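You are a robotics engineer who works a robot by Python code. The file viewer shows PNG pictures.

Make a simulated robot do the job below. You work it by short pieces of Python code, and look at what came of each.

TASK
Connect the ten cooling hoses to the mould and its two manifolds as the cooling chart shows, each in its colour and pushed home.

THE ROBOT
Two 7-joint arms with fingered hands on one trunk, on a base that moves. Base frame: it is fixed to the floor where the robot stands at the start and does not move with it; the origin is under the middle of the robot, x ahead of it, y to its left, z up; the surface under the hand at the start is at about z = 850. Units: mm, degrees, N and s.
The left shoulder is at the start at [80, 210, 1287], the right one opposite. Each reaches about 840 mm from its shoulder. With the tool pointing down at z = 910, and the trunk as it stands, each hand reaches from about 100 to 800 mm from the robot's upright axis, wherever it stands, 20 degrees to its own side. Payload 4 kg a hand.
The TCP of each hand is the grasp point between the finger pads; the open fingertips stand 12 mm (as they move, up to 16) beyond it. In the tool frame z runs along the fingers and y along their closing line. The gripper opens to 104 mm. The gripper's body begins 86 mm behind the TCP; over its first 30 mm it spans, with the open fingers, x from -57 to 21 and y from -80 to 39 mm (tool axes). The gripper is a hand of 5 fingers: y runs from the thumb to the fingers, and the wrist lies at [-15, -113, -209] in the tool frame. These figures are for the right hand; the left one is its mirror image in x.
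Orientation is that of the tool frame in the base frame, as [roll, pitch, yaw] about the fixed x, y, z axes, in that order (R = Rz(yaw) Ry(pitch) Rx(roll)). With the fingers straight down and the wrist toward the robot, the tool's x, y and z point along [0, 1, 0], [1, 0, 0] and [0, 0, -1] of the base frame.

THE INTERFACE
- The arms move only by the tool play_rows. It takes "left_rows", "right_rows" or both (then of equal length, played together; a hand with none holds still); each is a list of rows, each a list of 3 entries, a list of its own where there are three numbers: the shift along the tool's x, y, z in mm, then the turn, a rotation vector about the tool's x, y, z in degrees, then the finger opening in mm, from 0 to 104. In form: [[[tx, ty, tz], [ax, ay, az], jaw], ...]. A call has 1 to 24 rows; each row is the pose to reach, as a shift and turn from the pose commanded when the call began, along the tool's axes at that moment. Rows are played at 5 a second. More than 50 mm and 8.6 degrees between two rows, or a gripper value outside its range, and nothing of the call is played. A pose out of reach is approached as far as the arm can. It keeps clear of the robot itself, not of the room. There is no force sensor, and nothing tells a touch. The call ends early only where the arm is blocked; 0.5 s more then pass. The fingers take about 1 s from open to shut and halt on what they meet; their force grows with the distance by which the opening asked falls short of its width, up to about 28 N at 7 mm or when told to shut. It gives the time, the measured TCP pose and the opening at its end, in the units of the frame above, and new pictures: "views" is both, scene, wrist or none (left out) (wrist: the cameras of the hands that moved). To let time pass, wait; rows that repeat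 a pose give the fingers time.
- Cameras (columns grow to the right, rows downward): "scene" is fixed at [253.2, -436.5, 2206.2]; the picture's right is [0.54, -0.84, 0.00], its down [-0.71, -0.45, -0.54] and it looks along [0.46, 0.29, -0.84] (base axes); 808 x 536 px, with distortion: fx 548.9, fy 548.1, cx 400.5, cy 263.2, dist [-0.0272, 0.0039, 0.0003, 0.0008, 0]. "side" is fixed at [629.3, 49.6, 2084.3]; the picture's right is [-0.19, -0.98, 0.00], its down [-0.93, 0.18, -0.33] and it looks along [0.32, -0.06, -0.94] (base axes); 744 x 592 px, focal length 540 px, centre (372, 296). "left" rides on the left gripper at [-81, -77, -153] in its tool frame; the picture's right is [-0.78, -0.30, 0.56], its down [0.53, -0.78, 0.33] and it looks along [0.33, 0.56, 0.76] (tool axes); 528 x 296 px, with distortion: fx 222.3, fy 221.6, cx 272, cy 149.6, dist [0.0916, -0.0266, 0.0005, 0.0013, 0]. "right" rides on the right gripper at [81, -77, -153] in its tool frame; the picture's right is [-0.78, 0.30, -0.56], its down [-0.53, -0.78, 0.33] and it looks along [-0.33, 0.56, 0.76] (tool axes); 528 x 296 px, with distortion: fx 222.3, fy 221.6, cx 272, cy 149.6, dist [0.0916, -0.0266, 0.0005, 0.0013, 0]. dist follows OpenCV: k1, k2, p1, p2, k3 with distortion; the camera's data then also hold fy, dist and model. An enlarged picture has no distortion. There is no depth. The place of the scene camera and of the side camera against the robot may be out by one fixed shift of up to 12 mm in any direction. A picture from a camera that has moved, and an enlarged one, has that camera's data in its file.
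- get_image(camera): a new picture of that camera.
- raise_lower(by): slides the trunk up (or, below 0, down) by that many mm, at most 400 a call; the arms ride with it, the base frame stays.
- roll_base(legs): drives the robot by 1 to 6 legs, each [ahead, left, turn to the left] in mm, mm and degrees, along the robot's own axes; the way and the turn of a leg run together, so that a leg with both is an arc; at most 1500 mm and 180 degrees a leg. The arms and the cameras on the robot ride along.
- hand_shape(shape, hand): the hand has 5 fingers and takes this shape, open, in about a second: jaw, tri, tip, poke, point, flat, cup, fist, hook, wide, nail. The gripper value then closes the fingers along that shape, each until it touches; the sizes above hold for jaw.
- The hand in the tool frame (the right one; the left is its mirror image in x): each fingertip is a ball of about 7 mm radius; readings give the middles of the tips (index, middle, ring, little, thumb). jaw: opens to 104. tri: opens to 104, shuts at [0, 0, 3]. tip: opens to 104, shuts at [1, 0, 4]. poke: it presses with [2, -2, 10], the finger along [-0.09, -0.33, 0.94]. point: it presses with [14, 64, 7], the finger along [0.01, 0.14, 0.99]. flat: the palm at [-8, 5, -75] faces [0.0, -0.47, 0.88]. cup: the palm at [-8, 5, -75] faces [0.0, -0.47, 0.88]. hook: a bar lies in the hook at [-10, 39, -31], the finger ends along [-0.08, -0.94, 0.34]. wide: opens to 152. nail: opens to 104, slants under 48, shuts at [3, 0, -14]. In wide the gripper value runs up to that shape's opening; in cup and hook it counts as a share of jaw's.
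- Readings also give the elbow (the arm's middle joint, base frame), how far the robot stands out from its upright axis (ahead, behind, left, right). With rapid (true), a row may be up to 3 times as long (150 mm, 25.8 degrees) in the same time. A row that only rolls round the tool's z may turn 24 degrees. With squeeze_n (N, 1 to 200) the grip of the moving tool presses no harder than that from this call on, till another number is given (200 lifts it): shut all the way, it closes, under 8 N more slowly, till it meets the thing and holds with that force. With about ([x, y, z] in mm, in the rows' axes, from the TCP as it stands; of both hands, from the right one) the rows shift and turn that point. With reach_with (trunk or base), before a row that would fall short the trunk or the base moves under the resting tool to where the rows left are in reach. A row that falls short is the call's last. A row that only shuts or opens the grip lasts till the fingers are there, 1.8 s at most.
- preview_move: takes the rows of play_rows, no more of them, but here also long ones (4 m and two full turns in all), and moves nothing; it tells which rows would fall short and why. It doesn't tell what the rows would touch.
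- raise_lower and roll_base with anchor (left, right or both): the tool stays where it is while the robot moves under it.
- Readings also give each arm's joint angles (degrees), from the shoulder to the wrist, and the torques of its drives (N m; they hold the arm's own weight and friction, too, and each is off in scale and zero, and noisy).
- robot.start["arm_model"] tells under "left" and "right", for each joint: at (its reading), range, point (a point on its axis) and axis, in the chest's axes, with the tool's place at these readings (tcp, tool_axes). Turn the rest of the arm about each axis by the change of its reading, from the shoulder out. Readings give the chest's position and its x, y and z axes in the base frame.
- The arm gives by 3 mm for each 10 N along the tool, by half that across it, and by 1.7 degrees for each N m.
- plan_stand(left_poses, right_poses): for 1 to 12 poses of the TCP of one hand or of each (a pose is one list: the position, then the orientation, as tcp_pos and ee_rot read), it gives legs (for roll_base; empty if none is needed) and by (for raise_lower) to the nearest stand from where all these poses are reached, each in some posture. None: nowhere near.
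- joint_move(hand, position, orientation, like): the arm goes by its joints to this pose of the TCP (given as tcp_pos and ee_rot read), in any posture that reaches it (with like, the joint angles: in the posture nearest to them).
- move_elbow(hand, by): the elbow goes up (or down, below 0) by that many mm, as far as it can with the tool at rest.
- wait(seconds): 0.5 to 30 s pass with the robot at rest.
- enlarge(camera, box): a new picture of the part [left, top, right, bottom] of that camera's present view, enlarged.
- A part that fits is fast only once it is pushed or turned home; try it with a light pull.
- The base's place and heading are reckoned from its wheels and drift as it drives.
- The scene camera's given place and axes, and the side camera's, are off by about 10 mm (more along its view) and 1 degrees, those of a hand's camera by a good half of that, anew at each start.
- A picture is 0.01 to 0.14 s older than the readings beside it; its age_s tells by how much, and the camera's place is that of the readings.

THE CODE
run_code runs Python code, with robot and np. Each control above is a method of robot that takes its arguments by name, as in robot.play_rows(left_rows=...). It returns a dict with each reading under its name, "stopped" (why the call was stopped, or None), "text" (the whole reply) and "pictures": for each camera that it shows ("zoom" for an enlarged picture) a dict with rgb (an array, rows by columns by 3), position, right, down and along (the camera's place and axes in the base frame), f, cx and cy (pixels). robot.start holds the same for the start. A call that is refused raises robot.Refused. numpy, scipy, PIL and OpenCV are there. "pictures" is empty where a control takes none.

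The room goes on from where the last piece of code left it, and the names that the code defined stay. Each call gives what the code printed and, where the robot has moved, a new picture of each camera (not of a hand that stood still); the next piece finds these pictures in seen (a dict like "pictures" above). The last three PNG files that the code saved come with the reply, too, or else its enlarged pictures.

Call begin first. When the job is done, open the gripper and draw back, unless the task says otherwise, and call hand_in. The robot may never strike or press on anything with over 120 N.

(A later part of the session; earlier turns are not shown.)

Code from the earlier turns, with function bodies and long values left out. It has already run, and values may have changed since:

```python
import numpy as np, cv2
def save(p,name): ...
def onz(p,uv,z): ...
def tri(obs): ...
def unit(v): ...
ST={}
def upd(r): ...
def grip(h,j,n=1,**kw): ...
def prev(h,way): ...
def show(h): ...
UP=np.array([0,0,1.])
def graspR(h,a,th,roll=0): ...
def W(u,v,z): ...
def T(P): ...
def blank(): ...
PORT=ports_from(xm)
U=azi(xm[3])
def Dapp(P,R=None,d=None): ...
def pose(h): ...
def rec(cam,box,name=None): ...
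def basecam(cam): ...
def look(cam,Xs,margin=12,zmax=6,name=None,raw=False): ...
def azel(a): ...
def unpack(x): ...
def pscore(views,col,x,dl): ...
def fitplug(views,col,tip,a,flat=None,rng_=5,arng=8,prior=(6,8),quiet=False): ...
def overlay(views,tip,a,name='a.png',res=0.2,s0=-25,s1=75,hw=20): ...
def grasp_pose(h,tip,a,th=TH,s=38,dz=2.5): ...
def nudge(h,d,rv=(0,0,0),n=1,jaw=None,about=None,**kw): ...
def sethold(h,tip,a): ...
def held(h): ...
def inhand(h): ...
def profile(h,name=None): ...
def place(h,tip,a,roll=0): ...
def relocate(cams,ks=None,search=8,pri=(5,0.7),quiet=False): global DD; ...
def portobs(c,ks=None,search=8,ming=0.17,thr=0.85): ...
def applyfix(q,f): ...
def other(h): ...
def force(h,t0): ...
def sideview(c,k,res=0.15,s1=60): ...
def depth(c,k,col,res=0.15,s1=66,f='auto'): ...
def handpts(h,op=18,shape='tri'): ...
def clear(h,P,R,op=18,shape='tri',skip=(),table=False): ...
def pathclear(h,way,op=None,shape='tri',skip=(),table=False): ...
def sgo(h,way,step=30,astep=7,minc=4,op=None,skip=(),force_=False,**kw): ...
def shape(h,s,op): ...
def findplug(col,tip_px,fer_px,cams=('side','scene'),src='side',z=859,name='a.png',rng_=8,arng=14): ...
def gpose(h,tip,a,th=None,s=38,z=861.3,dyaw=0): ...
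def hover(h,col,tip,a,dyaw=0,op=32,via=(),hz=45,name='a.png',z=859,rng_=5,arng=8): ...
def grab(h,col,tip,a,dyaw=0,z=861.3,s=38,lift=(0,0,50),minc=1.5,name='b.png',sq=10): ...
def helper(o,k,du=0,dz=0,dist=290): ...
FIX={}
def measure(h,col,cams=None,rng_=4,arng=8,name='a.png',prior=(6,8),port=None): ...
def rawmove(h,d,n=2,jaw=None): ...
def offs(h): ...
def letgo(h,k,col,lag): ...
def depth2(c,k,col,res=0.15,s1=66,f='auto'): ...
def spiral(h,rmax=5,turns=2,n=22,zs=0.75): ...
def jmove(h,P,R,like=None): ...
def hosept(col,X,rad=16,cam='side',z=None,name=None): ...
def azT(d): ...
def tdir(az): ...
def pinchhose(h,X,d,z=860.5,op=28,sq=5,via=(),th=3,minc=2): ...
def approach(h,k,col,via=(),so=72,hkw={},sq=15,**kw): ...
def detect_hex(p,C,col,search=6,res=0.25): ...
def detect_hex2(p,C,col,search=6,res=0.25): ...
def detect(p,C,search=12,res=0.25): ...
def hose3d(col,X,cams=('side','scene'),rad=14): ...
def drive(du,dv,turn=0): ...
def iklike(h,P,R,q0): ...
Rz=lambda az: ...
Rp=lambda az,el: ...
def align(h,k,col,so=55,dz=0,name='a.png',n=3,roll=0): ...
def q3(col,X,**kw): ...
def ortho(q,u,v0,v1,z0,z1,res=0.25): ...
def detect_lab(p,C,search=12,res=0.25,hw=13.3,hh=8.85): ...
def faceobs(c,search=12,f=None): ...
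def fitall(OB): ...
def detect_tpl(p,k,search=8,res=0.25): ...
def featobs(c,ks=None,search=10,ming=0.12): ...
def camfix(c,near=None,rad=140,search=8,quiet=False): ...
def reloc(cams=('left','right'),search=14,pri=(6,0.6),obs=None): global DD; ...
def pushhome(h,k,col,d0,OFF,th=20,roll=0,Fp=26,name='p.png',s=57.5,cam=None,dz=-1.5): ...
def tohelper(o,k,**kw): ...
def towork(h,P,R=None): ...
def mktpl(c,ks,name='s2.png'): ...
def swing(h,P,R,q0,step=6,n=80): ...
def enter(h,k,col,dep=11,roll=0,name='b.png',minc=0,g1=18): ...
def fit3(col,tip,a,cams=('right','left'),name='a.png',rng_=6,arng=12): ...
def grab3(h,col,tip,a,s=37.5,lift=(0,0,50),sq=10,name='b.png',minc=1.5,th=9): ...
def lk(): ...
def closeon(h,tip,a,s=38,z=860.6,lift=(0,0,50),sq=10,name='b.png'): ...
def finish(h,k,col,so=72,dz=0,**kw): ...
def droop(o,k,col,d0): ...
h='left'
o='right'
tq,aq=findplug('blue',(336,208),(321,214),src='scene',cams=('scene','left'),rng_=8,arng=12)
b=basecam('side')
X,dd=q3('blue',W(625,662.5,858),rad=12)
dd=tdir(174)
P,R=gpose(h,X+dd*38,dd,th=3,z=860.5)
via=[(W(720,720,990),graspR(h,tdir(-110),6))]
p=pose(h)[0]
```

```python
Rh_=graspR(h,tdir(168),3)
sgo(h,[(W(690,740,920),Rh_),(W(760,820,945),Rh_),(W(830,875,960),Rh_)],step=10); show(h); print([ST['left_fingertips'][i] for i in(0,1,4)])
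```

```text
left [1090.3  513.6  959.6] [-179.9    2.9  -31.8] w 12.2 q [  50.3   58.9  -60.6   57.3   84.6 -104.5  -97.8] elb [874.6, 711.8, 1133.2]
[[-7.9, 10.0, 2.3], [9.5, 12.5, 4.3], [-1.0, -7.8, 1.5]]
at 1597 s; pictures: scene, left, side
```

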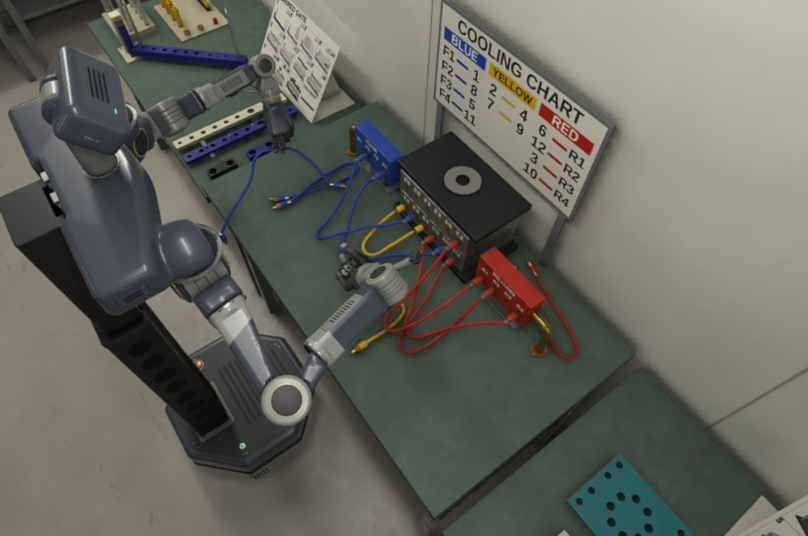

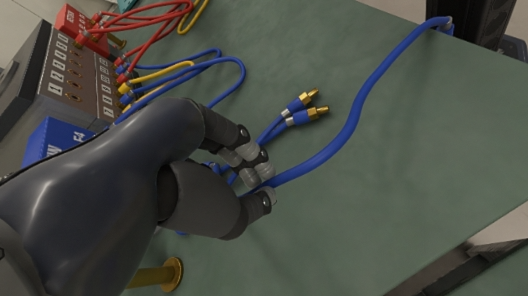

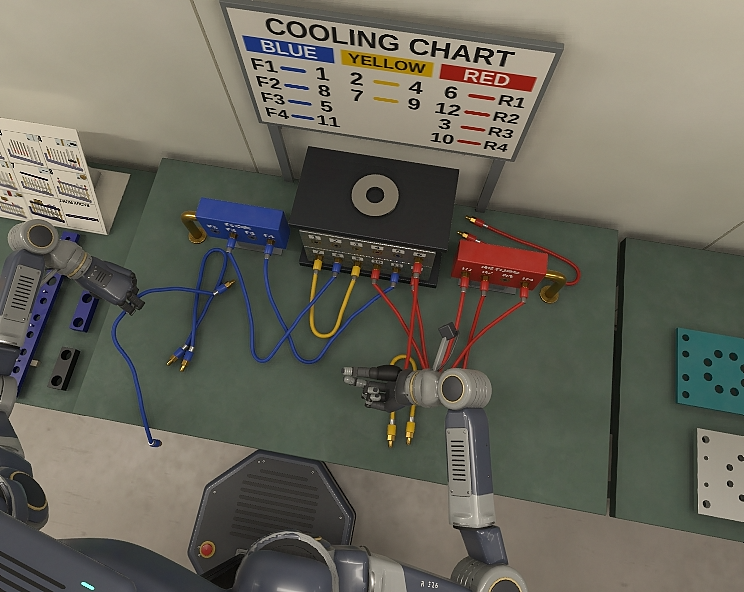

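```python
sgo(h,[(W(840,860,1040),Rh_),(W(900,840,1070),Rh_)],step=8); show(h); print([ST['left_fingertips'][i] for i in(0,1,4)])
```

```text
left [1143.3  457.9 1068.7] [-180.     2.9  -31.7] w 10.0 q [  36.9   77.1  -60.3   42.6   96.3 -106.9  -92.4] elb [940.4, 673.0, 1220.8]
[[-7.6, 12.4, 2.8], [8.2, 6.1, 1.3], [0.4, -6.1, 0.7]]
at 1602 s; pictures: scene, left, side
```

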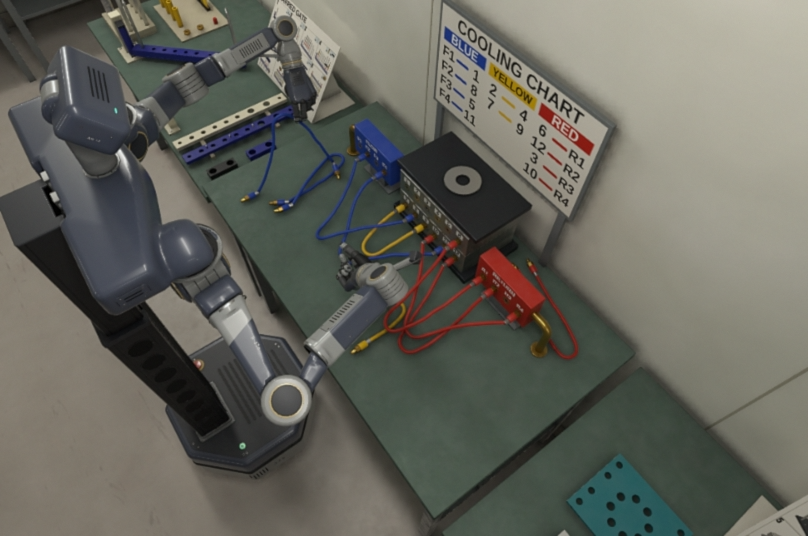

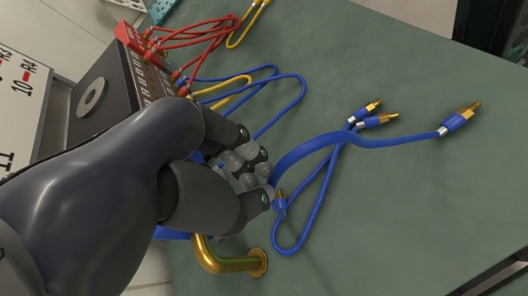

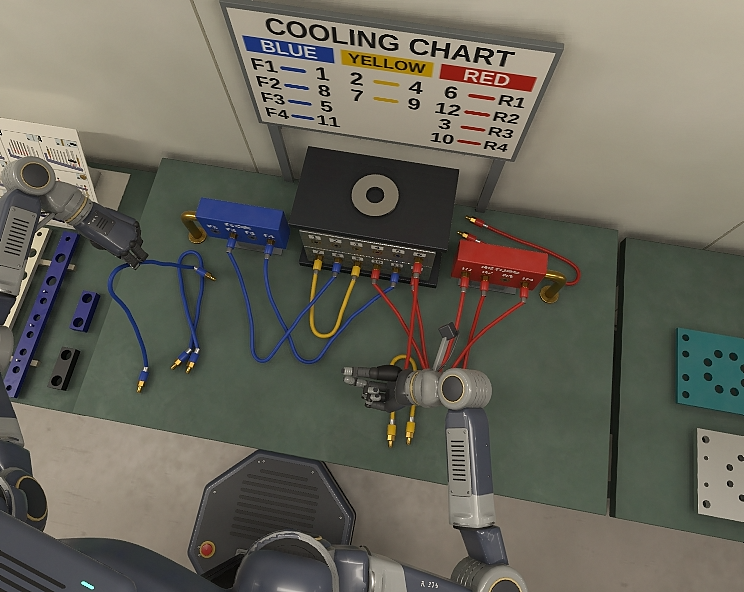

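```python
bs,bc=basecam('side'),basecam('scene')
for a,b_ in(((98,235),(313,122)),((77,131),(340,50)),((128,173),(355,101))):
    X,e=tri([(bs,a),(bc,b_)]); print(T(X),np.round(e))
X,e=tri([(bs,(214,280)),(bc,(339,180))]); print('Q1 tip',T(X),e)
X,e=tri([(bs,(110,280)),(bc,(275,125))]); print('apex',T(X),e)
print(T(onz(bs,(139,391),859)),T(onz(bs,(145,368),859)), [T(onz(bs,p_,850)) for p_ in((163,158),(76,413))])
rec('side',[90,220,270,400],'s1.png')
```

```text
[1084.7 1161.   701.5] [9. 9.]
[1216.  1111.8 1001.6] [1. 1.]
[1255.1 1107.5  759.1] [2. 2.]
Q1 tip [962.3 750.5 834.8] [0.21022313568582515, 0.21022313568611825]
apex [ 855.2  894.  1026.9] [8.397424522304469, 8.397424522304107]
[663.8 835.7 859. ] [716.9 838.9 859. ] [array([1267.2,  973.2,  850. ]), array([591. , 964.8, 850. ])]
at 1602 s; pictures: s1.png
```

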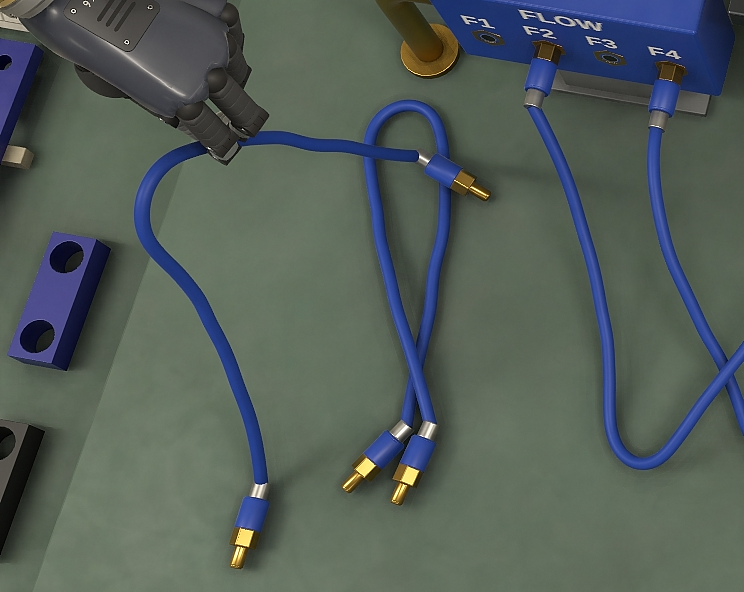

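```python
sgo(h,[(W(850,835,1095),Rh_)],step=8)
r=upd(robot.roll_base(legs=[[105,90,0]],anchor='left')); print(T(Dapp(np.r_[ST['robot x, y, heading'][:2],0])),T(pose(h)[0]),ST['left_gripper_width'])
Rh2=graspR(h,tdir(185),3)
way=[(W(870,840,1065),Rh_),(W(940,865,990),Rh2),(W(1010,885,910),Rh2),(W(1025,890,875),Rh2)]
print(prev(h,[(a,b_,None) for a,b_ in way])[:200])
sgo(h,way[:2],step=8); show(h)
```

```text
[450.5 657.3   0. ] [ 850.   834.2 1097.1] 8.8
every row is in reach
left fingertips at the last pose, as now bent (base frame): [[1256.0, 468.0, 872.0], [1274.0, 470.0, 874.0], [1295.0, 474.0, 939.0], [1308.0, 473.0, 943.0], [1268.0, 482.0, 874.0
left [1188.7  464.2  989.3] [-179.8    3.2  -15. ] w 8.8 q [ 52.1  59.8 -71.2  76.3  90.9 -86.8 -65.9] elb [1001.6, 776.5, 1143.6]
at 1612 s; pictures: scene, right, left, side
```

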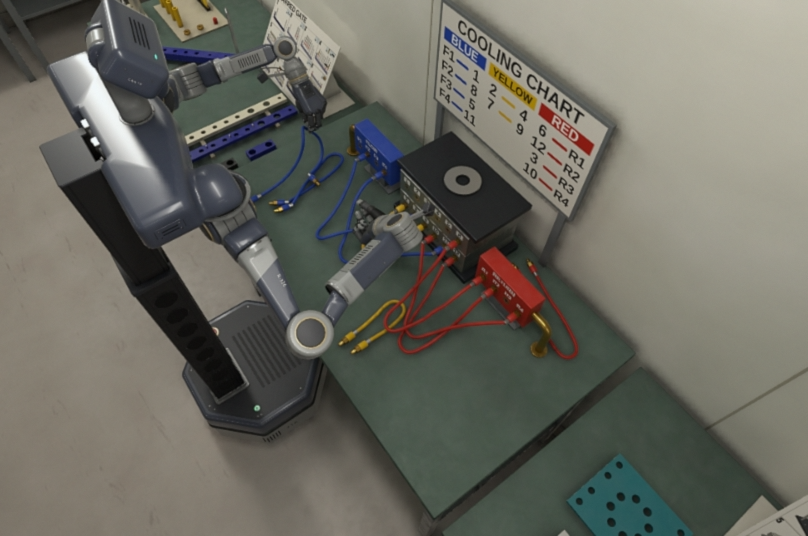

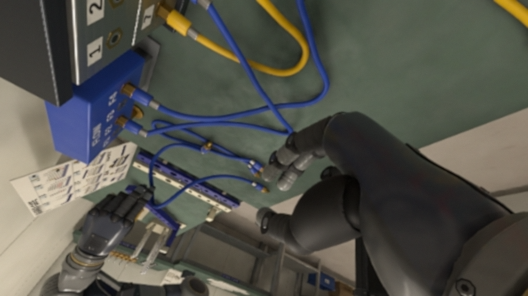

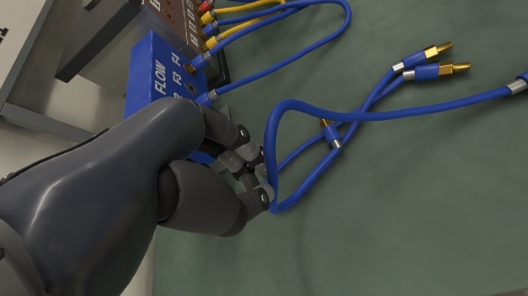

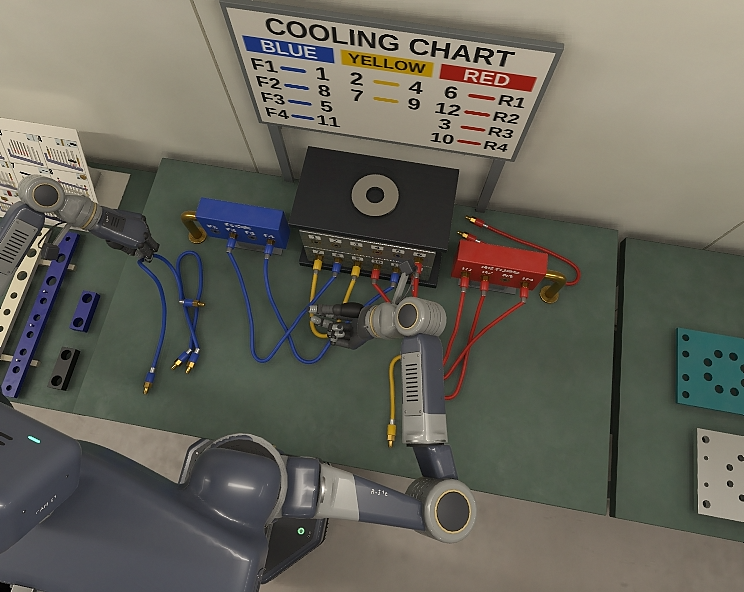

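```python
Rh3=graspR(h,tdir(200),3)
for tgt in((1085,930),(1070,925),(1050,915),(1030,905)):
    way=[(W(1010,895,930),Rh3),(W(*tgt,885),Rh3),(W(*tgt,868),Rh3)]
    if 'every row' in prev(h,[(a,b_,None) for a,b_ in way]): break
print(tgt); sgo(h,way,step=8); grip(h,28,2); nudge(h,W(-10,0,70),n=5)
sgo(h,[(W(900,900,1100),Rz(-150))])
sgo(o,[(W(830,330,1120),None)])
drive(-80,-60)
rec('side',[100,200,290,400],'s1.png')
```

```text
(1070, 925)
base [371.9 595.6   0. ] -20.1
at 1628 s; pictures: scene, right, left, side, s1.png
```

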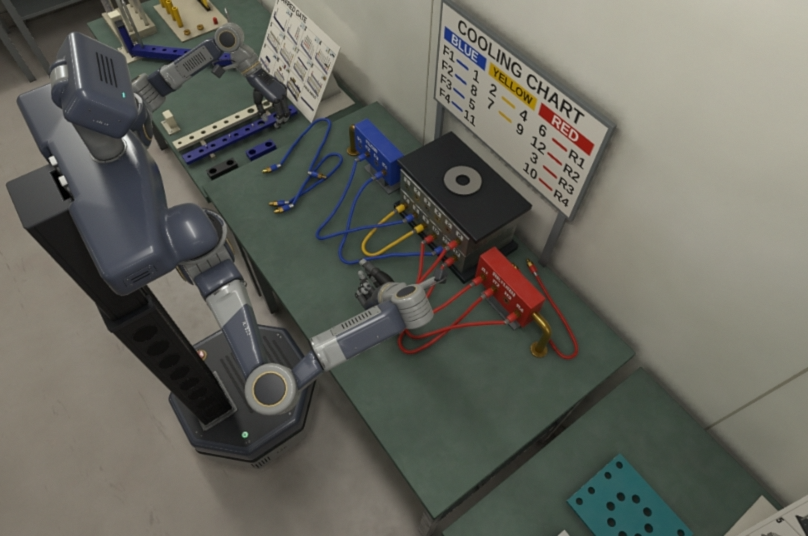

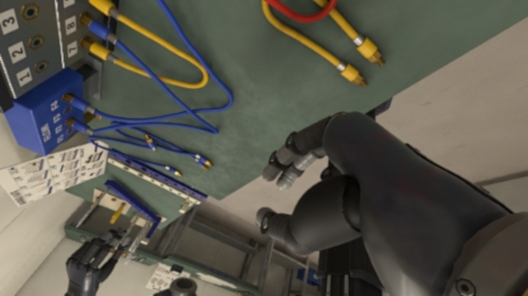

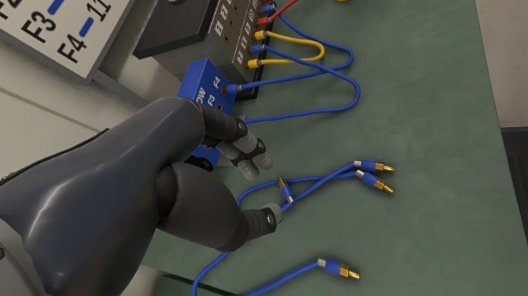

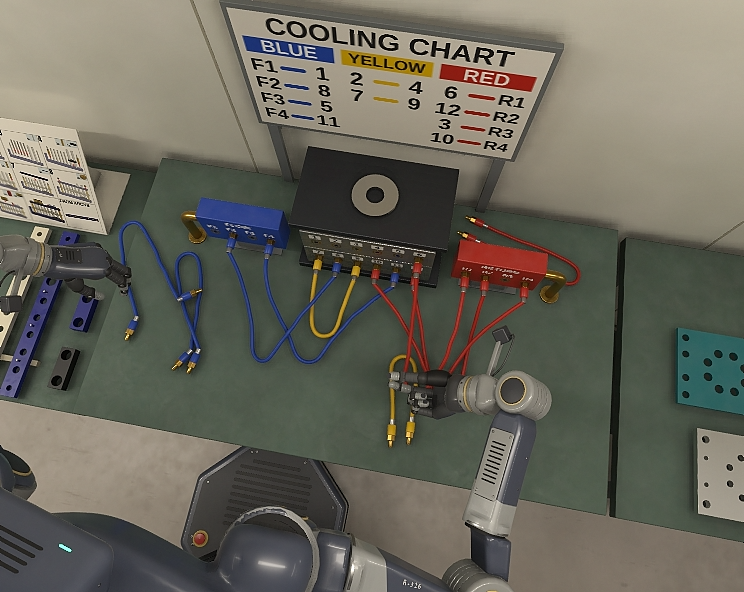

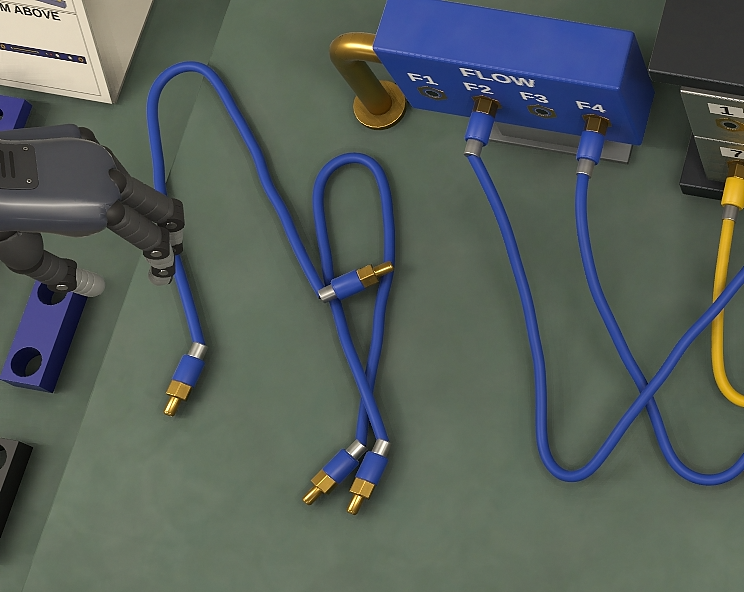

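```python
k='F3'
sgo(h,[(W(800,830,1010),Rz(-90))]); upd(robot.move_elbow(hand=h,by=-200))
sgo(h,[(W(790,810,990),Rz(-55))]); show(h)
drive(77,-5)
sgo(o,[helper(o,k,dz=100,dist=290)])
reloc()
t0_=onz(basecam('side'),(202,291),866); f0_=onz(basecam('side'),(180,299),868); a0=unit(t0_-f0_); print(T(t0_),azT(a0))
R=graspR(h,a0,9); sgo(h,[(t0_-a0*38+UP*55,R,26)])
t3,a3=fit3('blue',t0_,a0,cams=('left','right','scene'),rng_=6,arng=10); print('mid',T(t3-a3*38)); show(h)
```

```text
left [1029.5  467.7  990.7] [179.5   9.3 105.2] w 29.3 q [ 43.3   1.9 -49.6 125.9 -16.5 -92.6  39.1] elb [691.3, 604.0, 996.1]
base [446.7 588.5   0. ] -20.3
DD [  5.2 -16.4] -1.65 n 16 res med 0.36 max 1.14
[920.1 759.3 866. ] -56.91420923935432
plug tip [924.2 762.5 862.7] az -53.2 el 0.5 sd [0.1 0.1 0.2 0.4 0.5] [('left', 53, 0.16), ('right', 39, 0.22), ('scene', 47, 0.14)]
mid [901.4 792.9 862.4]
left [1125.8  411.9  924. ] [-179.8    6.9  103.3] w 24.0 q [ 41.4   0.6 -49.6 112.1 -18.8 -80.1  41.7] elb [756.2, 572.4, 995.6]
at 1639 s; pictures: scene, right, left, side, a.png
```

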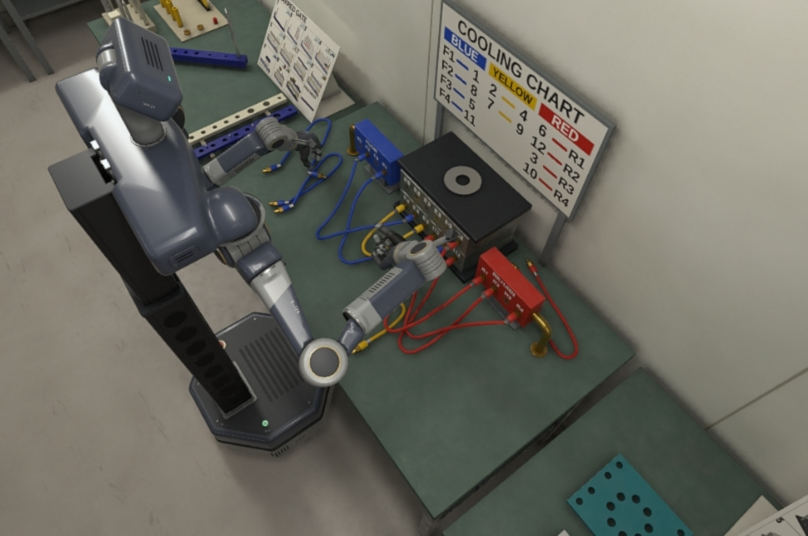

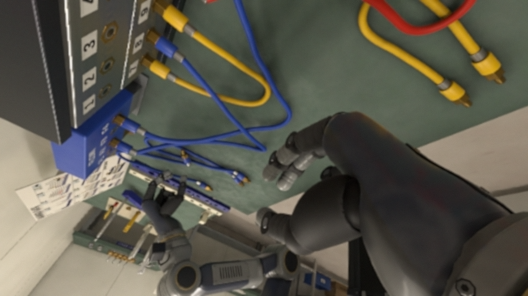

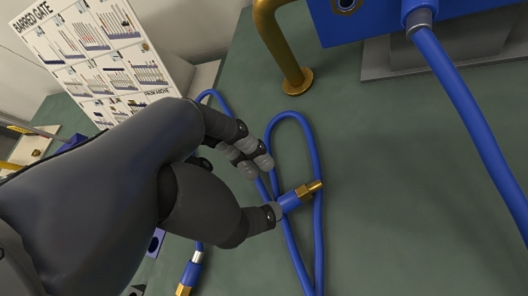

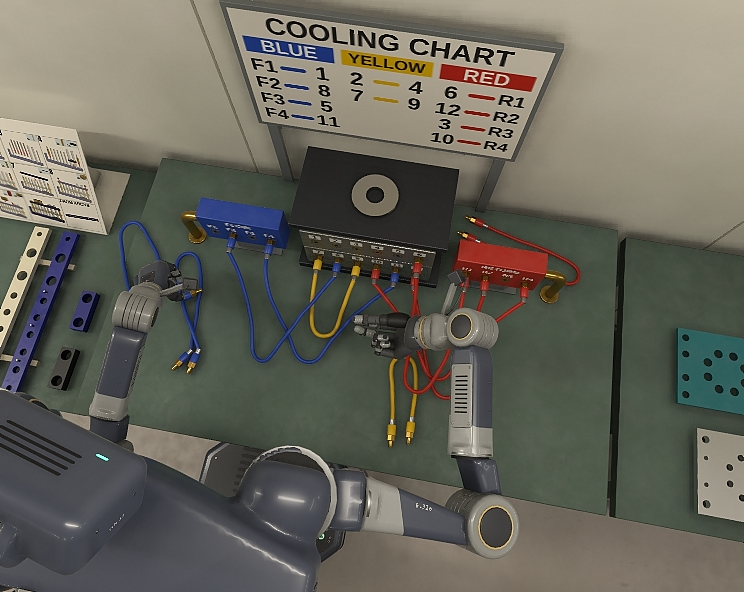

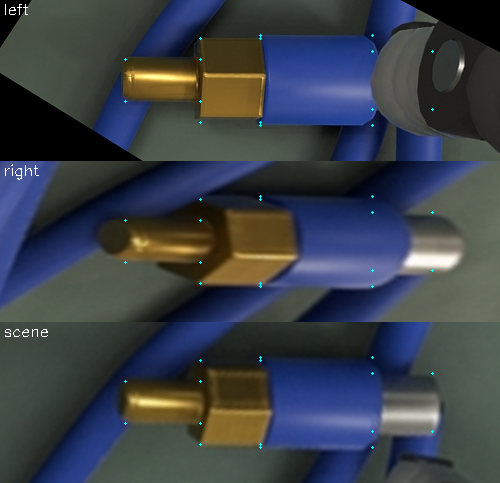

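```python
ok=grab3(h,'blue',t3,a3,s=30,lift=(0,0,22),sq=9); print(ok)
p,R=pose(h)
sgo(h,[(W(850,715,895),Rz(-45)),(W(838,700,880),Rz(-40)),(W(838,700,864.5),Rz(-40))],step=8,astep=5)
grip(h,25,2); nudge(h,W(0,0,45),n=4); upd(robot.wait(seconds=0.5))
tipB,aB=hover(h,'blue',W(838,700,859)+tdir(-40)*30,tdir(-40),op=29,rng_=14,arng=20)
```

```text
at [905.7 787.2 867.5] err [ 0.2 -0.2 -1.5]
  width 11.9 11.2 [[-9.5, 13.4, 5.0], [8.6, 13.6, 3.8], [1.1, -14.2, 3.5]]
True
plug tip [868.  686.9 859. ] az -49.7 el 0.0 sd [0.1 0.1 0.1 0.3 0.3] [('left', 60, 0.1)]
at 1653 s; pictures: scene, left, side, b.png, a.png
```

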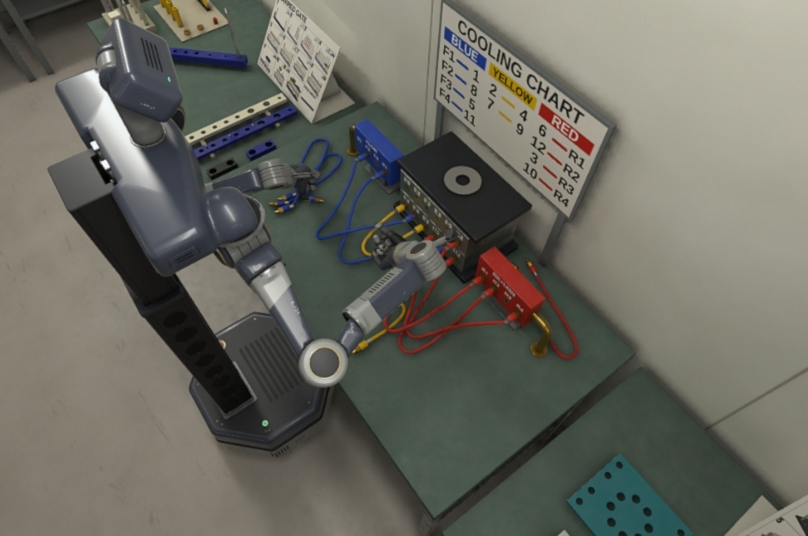

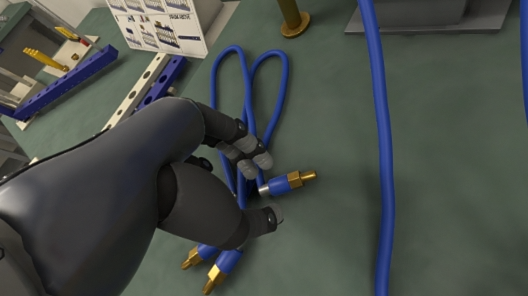

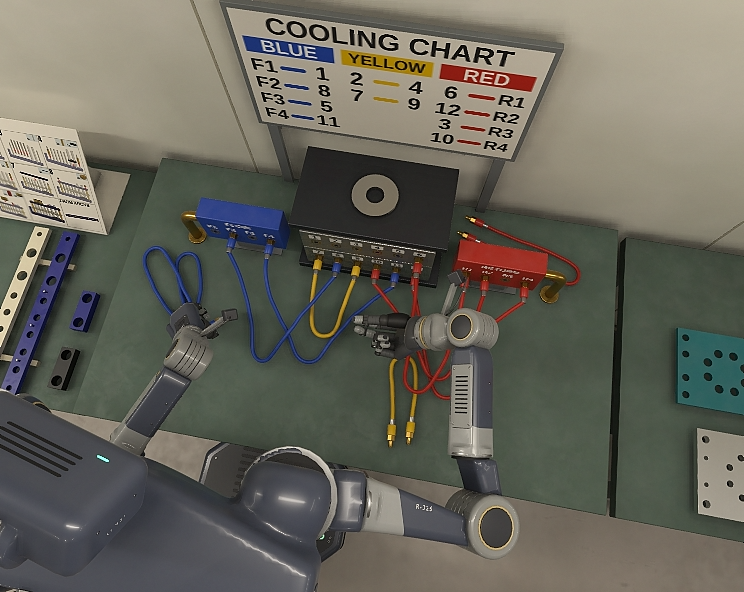

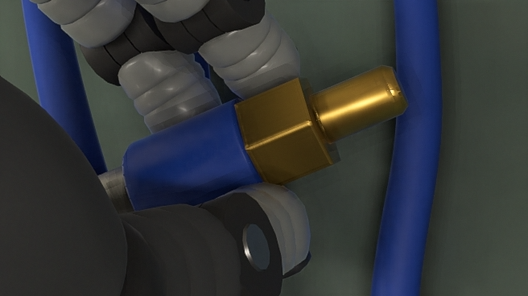

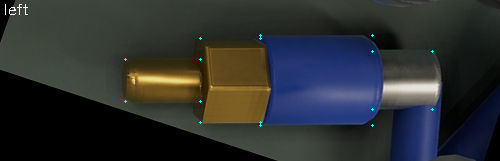

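```python
ok=grab(h,'blue',tipB,aB,z=860.6,s=37,lift=(0,0,55),sq=11); print(ok)
if ok:
    FIX.clear(); grip(h,0,2,squeeze_n=14)
    sgo(h,[(W(850,680,975),Rz(-35)),(W(880,650,985),Rz(-15)),place(h,PORT[k]-U*82+UP*15,U)],step=14,astep=6); show(h)
    measure(h,'blue',port=k,arng=10)
```

```text
at [844.3 713.6 863.3] err [-0.6  2.  -2.7]
  width 14.4 13.4 [[-10.1, 14.4, 4.3], [9.2, 15.0, 3.2], [0.6, -14.1, 2.7]]
True
left [1093.1  267.3  979.3] [179.9   9.2 160.4] w 12.5 q [ -62.7   43.    40.5   76.6  -68.5 -110.7   99.6] elb [783.0, 367.4, 1067.5]
  fix left [ 0.3 -0.5  0.2] [-0.0, 0.09, -0.01] pF1 lF1 lF2 pF3 lF3 lF4 res 0.09
  fix right [-0.2 -1.   0.2] [-0.07, 0.09, 0.04] lF1 lF2 pF3 lF3 lF4 res 0.68
plug tip [958.7 643.8 974.3] az -3.3 el 1.1 sd [0.1 0.2 0.3 0.5 0.8] [('left', 42, 0.12), ('right', 33, 0.11)]
   sleeve mid in tool [2.1 0.8 5.5] tilt 8.1 yaw -3.4 w 12.5
   tip-port [-80.8  -0.6  14.9]
at 1662 s; pictures: scene, left, side, b.png, a.png
```

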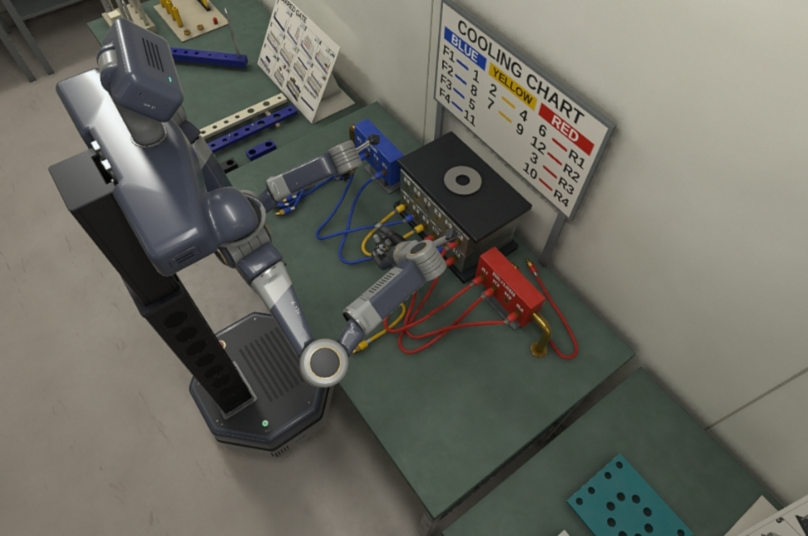

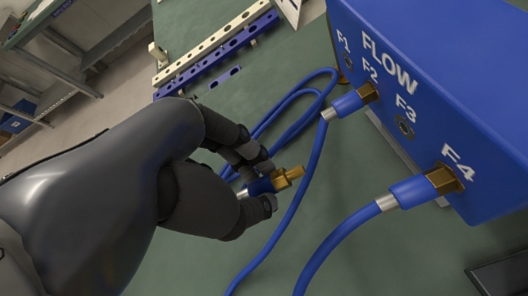

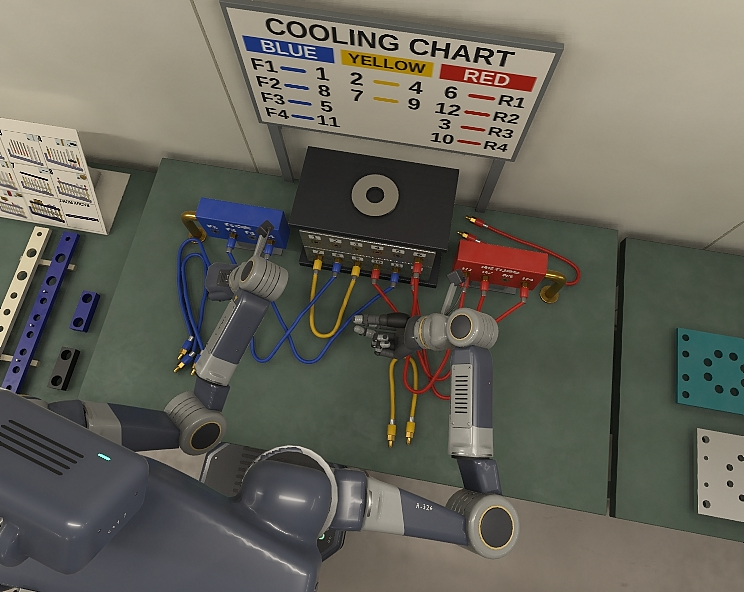

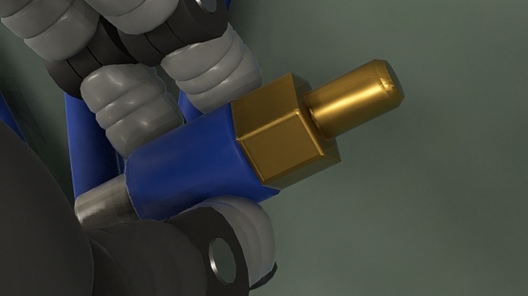

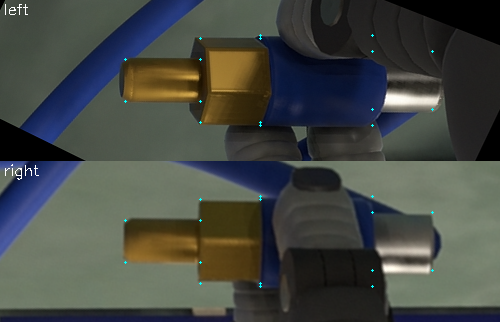

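```python
if align(h,k,'blue',so=72,dz=15):
    d,lag=enter(h,k,'blue',minc=-1); print(d,lag)
```

```text
fix left [0.4 0.1 0.6] [0.04, 0.06, -0.03] pF1 lF1 lF2 pF3 lF3 lF4 res 0.14
  fix right [-0.2 -1.   0.1] [-0.06, 0.1, -0.05] lF1 lF2 pF3 lF3 lF4 res 0.67
plug tip [967.3 643.9 974.2] az -0.5 el 0.0 sd [0.1 0.2 0.3 0.4 0.7] [('left', 42, 0.08), ('right', 33, 0.09)]
   sleeve mid in tool [1.4 2.1 4.9] tilt 7.7 yaw -3.6 w 12.5
   tip-port [-72.2  -0.6  14.8]
  clear (3.4, 'F2')
plug tip [1021.8  644.6  958.9] az -0.2 el -0.6 sd [0.1 0.2 0.2 0.5 0.7] [('left', 39, 0.1), ('right', 23, 0.21)]
  at gap: err [ 0.4  0.2 -0.5] read-pred [ 0.2  0.4 -0.5] nf 5
  gap 2.4 dz -0.5
  tap 0 depth 4.4 [-0.1 -1.1  2.7]
  enter [(9.4, 8.4, 4, -1, 2), (12.4, 10.3, 8, -2, 2), (14.4, 13.6, 6, -2, 1), (16.4, 13.3, 9, -2, 2), (18.4, 15.6, 11, -1, 1)] depth 10.9
10.899999999999885 2.808432542566468
at 1671 s; pictures: scene, left, side, a.png, b.png
```

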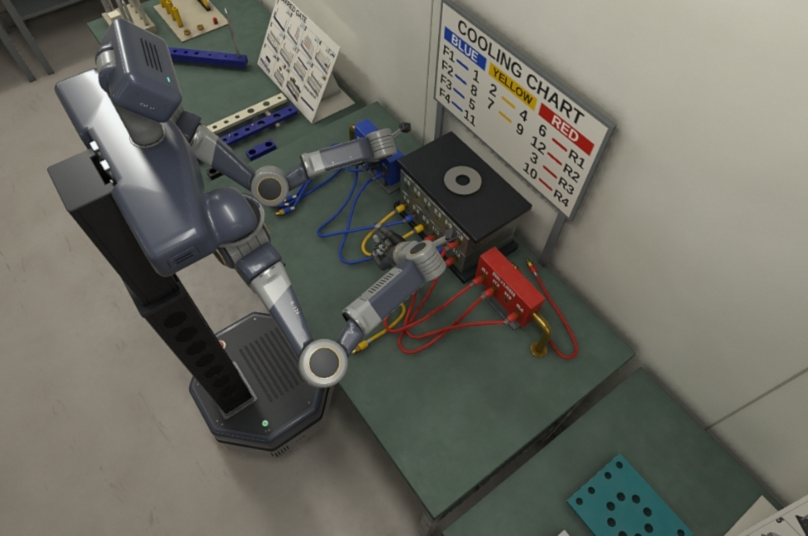

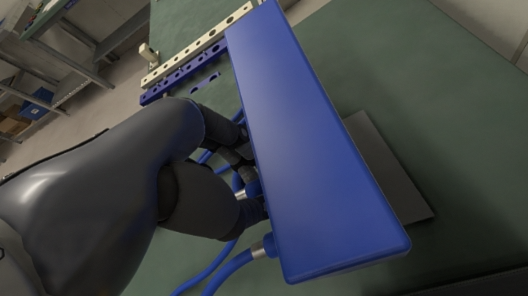

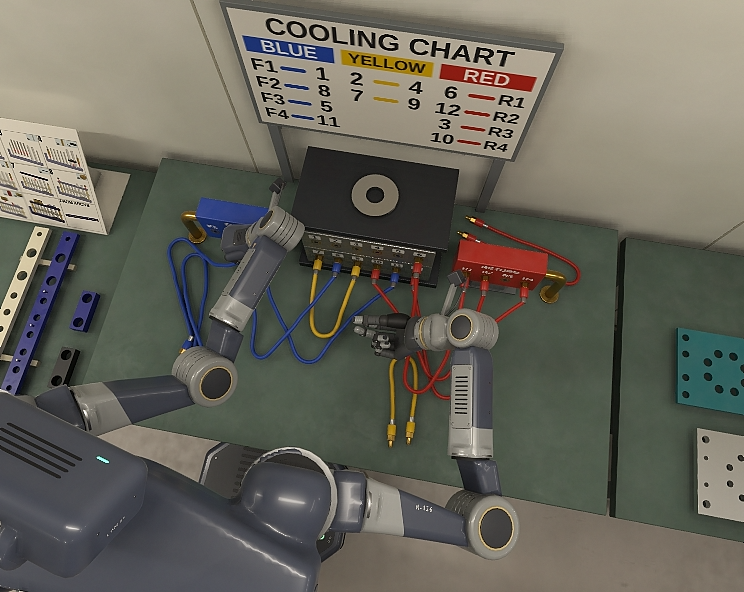

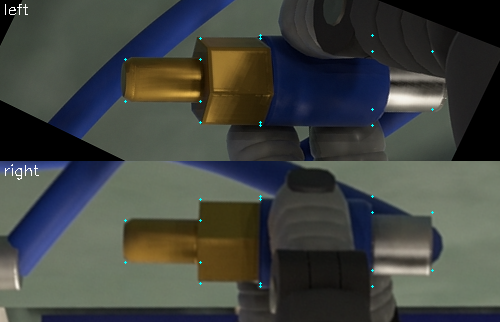

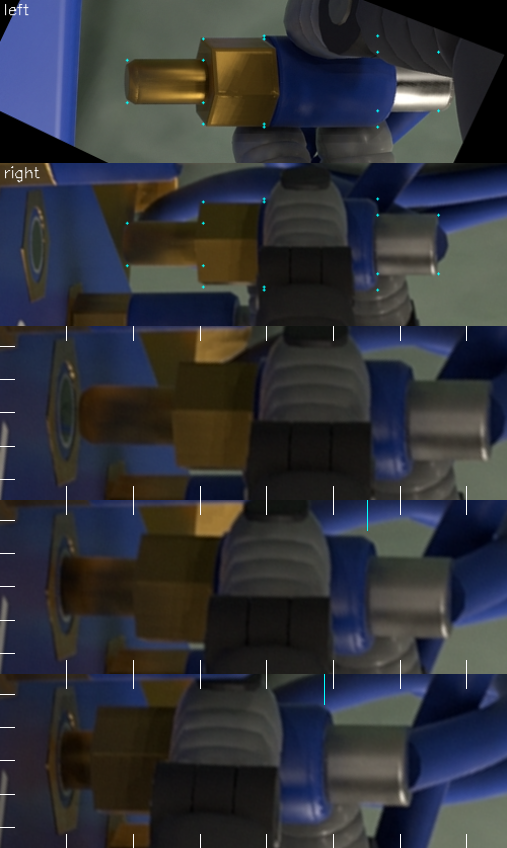

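```python
OFF=offs(h); d=letgo(h,k,'blue',lag)
R=graspR(h,U,20); sgo(h,[(PORT[k]+W(-95,0,55),R)])
save(look(h,[PORT[k]+W(0,60,0),PORT[k]+W(-110,-20,-20),PORT[k]+W(-110,60,-20)],margin=20),'s1.png')
save(look(o,[PORT[k]+W(0,60,0),PORT[k]+W(-110,-20,-20)],margin=20),'s2.png')
```

```text
released depth 11.3
at 1675 s; pictures: scene, left, side, s1.png, s2.png
```

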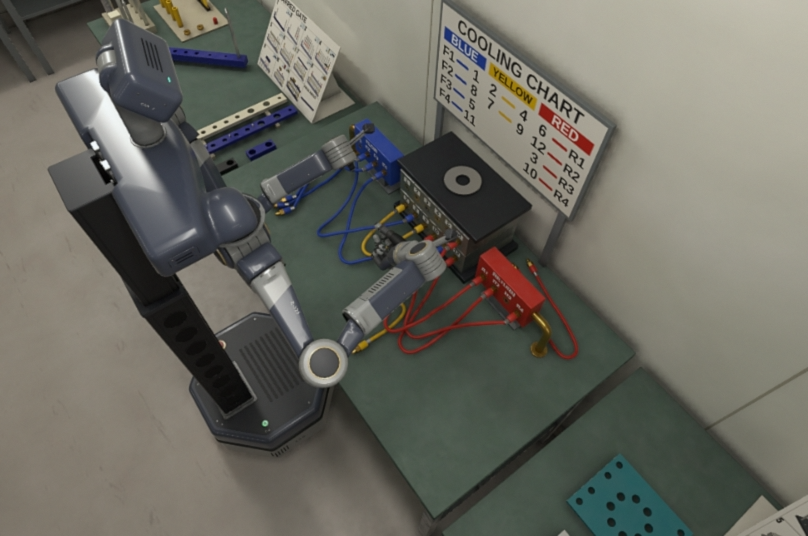

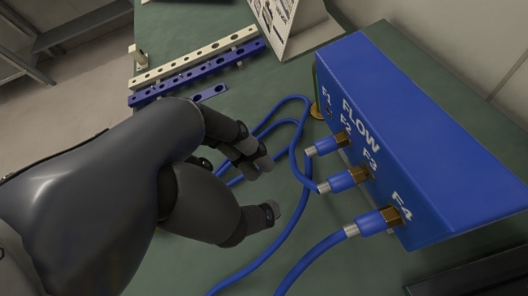

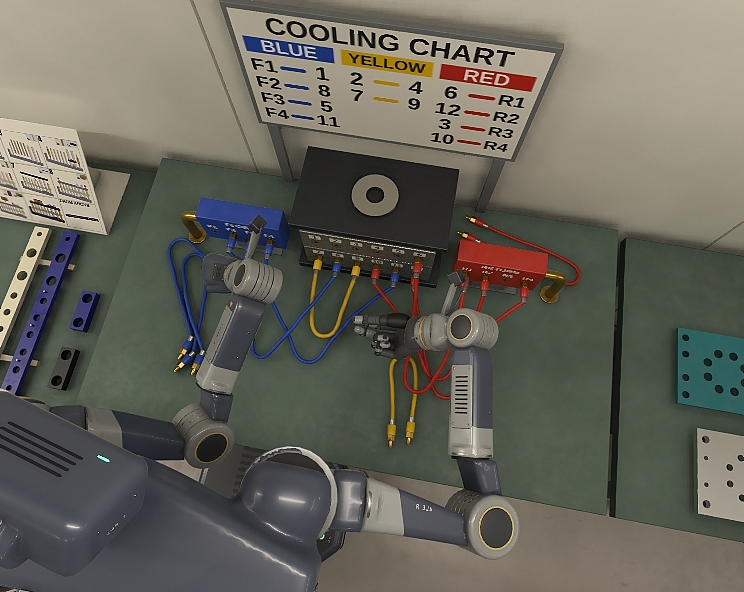

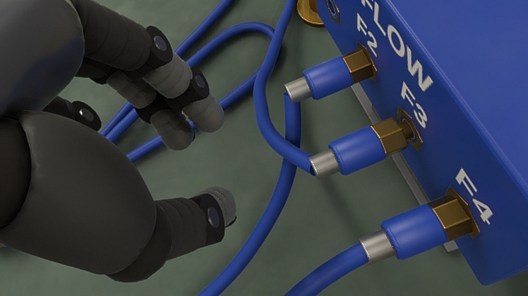

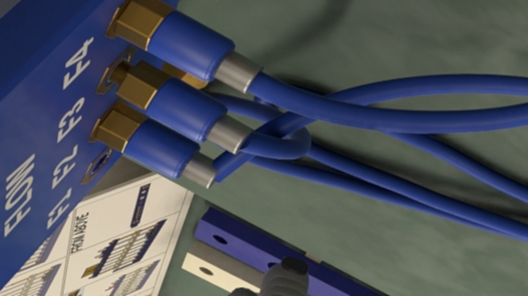

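```python
pushhome(h,k,'blue',d,OFF)
```

```text
droop 1.5
  pinch err [-0.4  0.3 -0.8] w 1.6 [[-1.9, 9.7, 5.2], [1.0, -11.8, 2.7]] [ 3.9 -1.6 -2.1]
     ('push', [20.0, 0.3, 0.0], [8.3, 1.8, 1.8], [28.0, -3.0, 1.0], 15.3)
   [[-1.9, 9.1, 4.8], [3.7, -11.6, 3.7]]
  DEPTH F3 16.0 15.6
at 1691 s; pictures: scene, left, side, p.png
```

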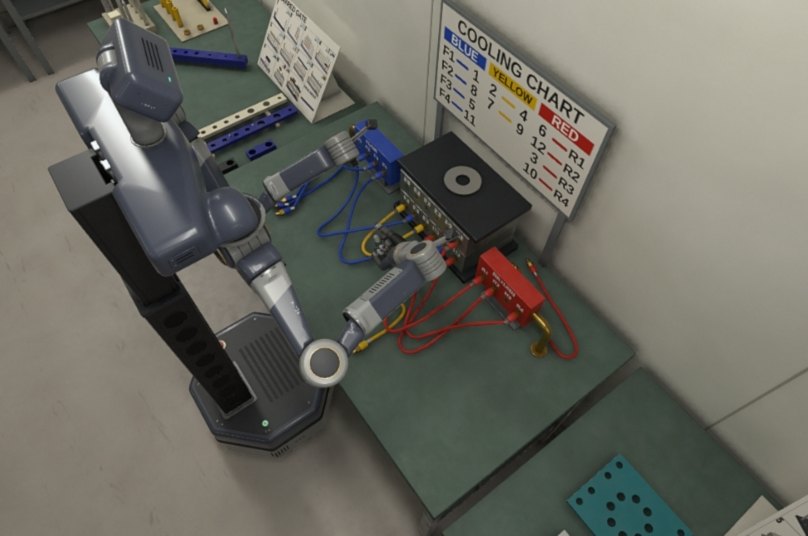

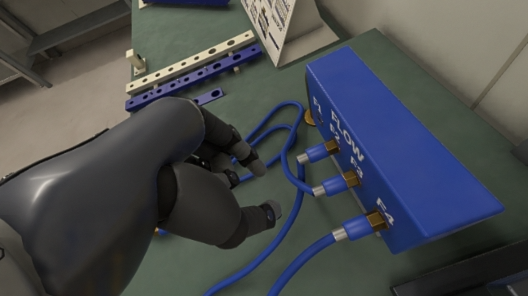

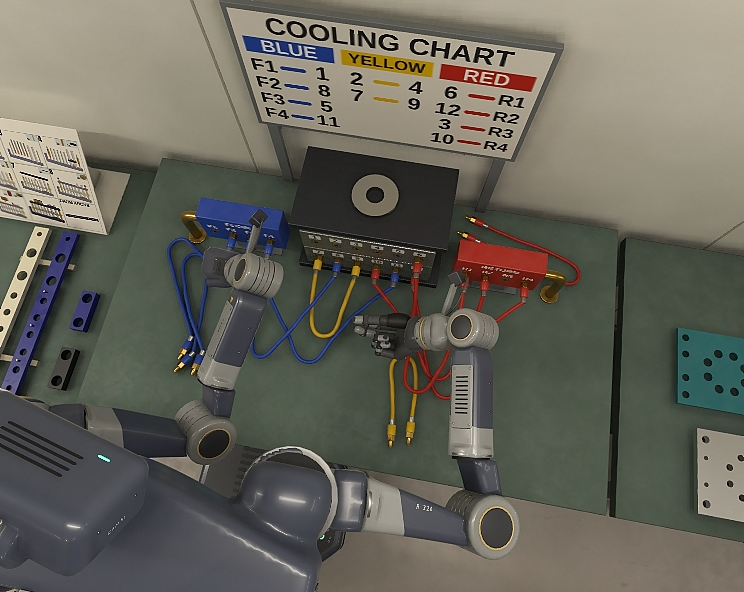

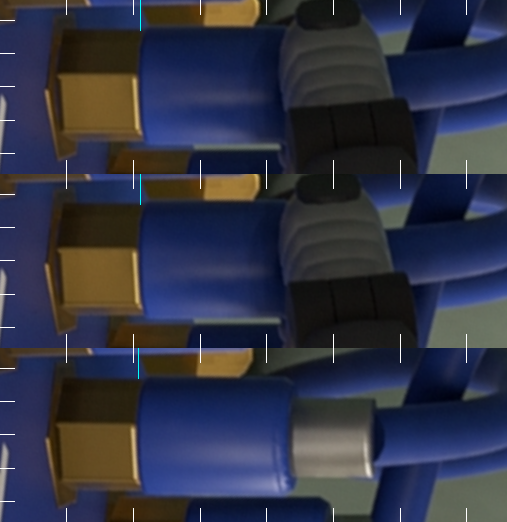

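```python
sgo(h,[(W(880,680,1070),None)]); shape(h,'tri',28)
sgo(h,[(W(830,640,1060),Rz(-30))])
sgo(o,[(W(830,250,1130),None)])
drive(-85,-40)
sgo(h,[(W(760,640,1020),Rz(-60))])
rec('side',[140,225,300,385],'s1.png'); rec('side',[155,325,225,381],'s2.png')
```

```text
base [368.8 549.6   0. ] -19.9
at 1702 s; pictures: scene, right, left, side, s1.png, s2.png
```

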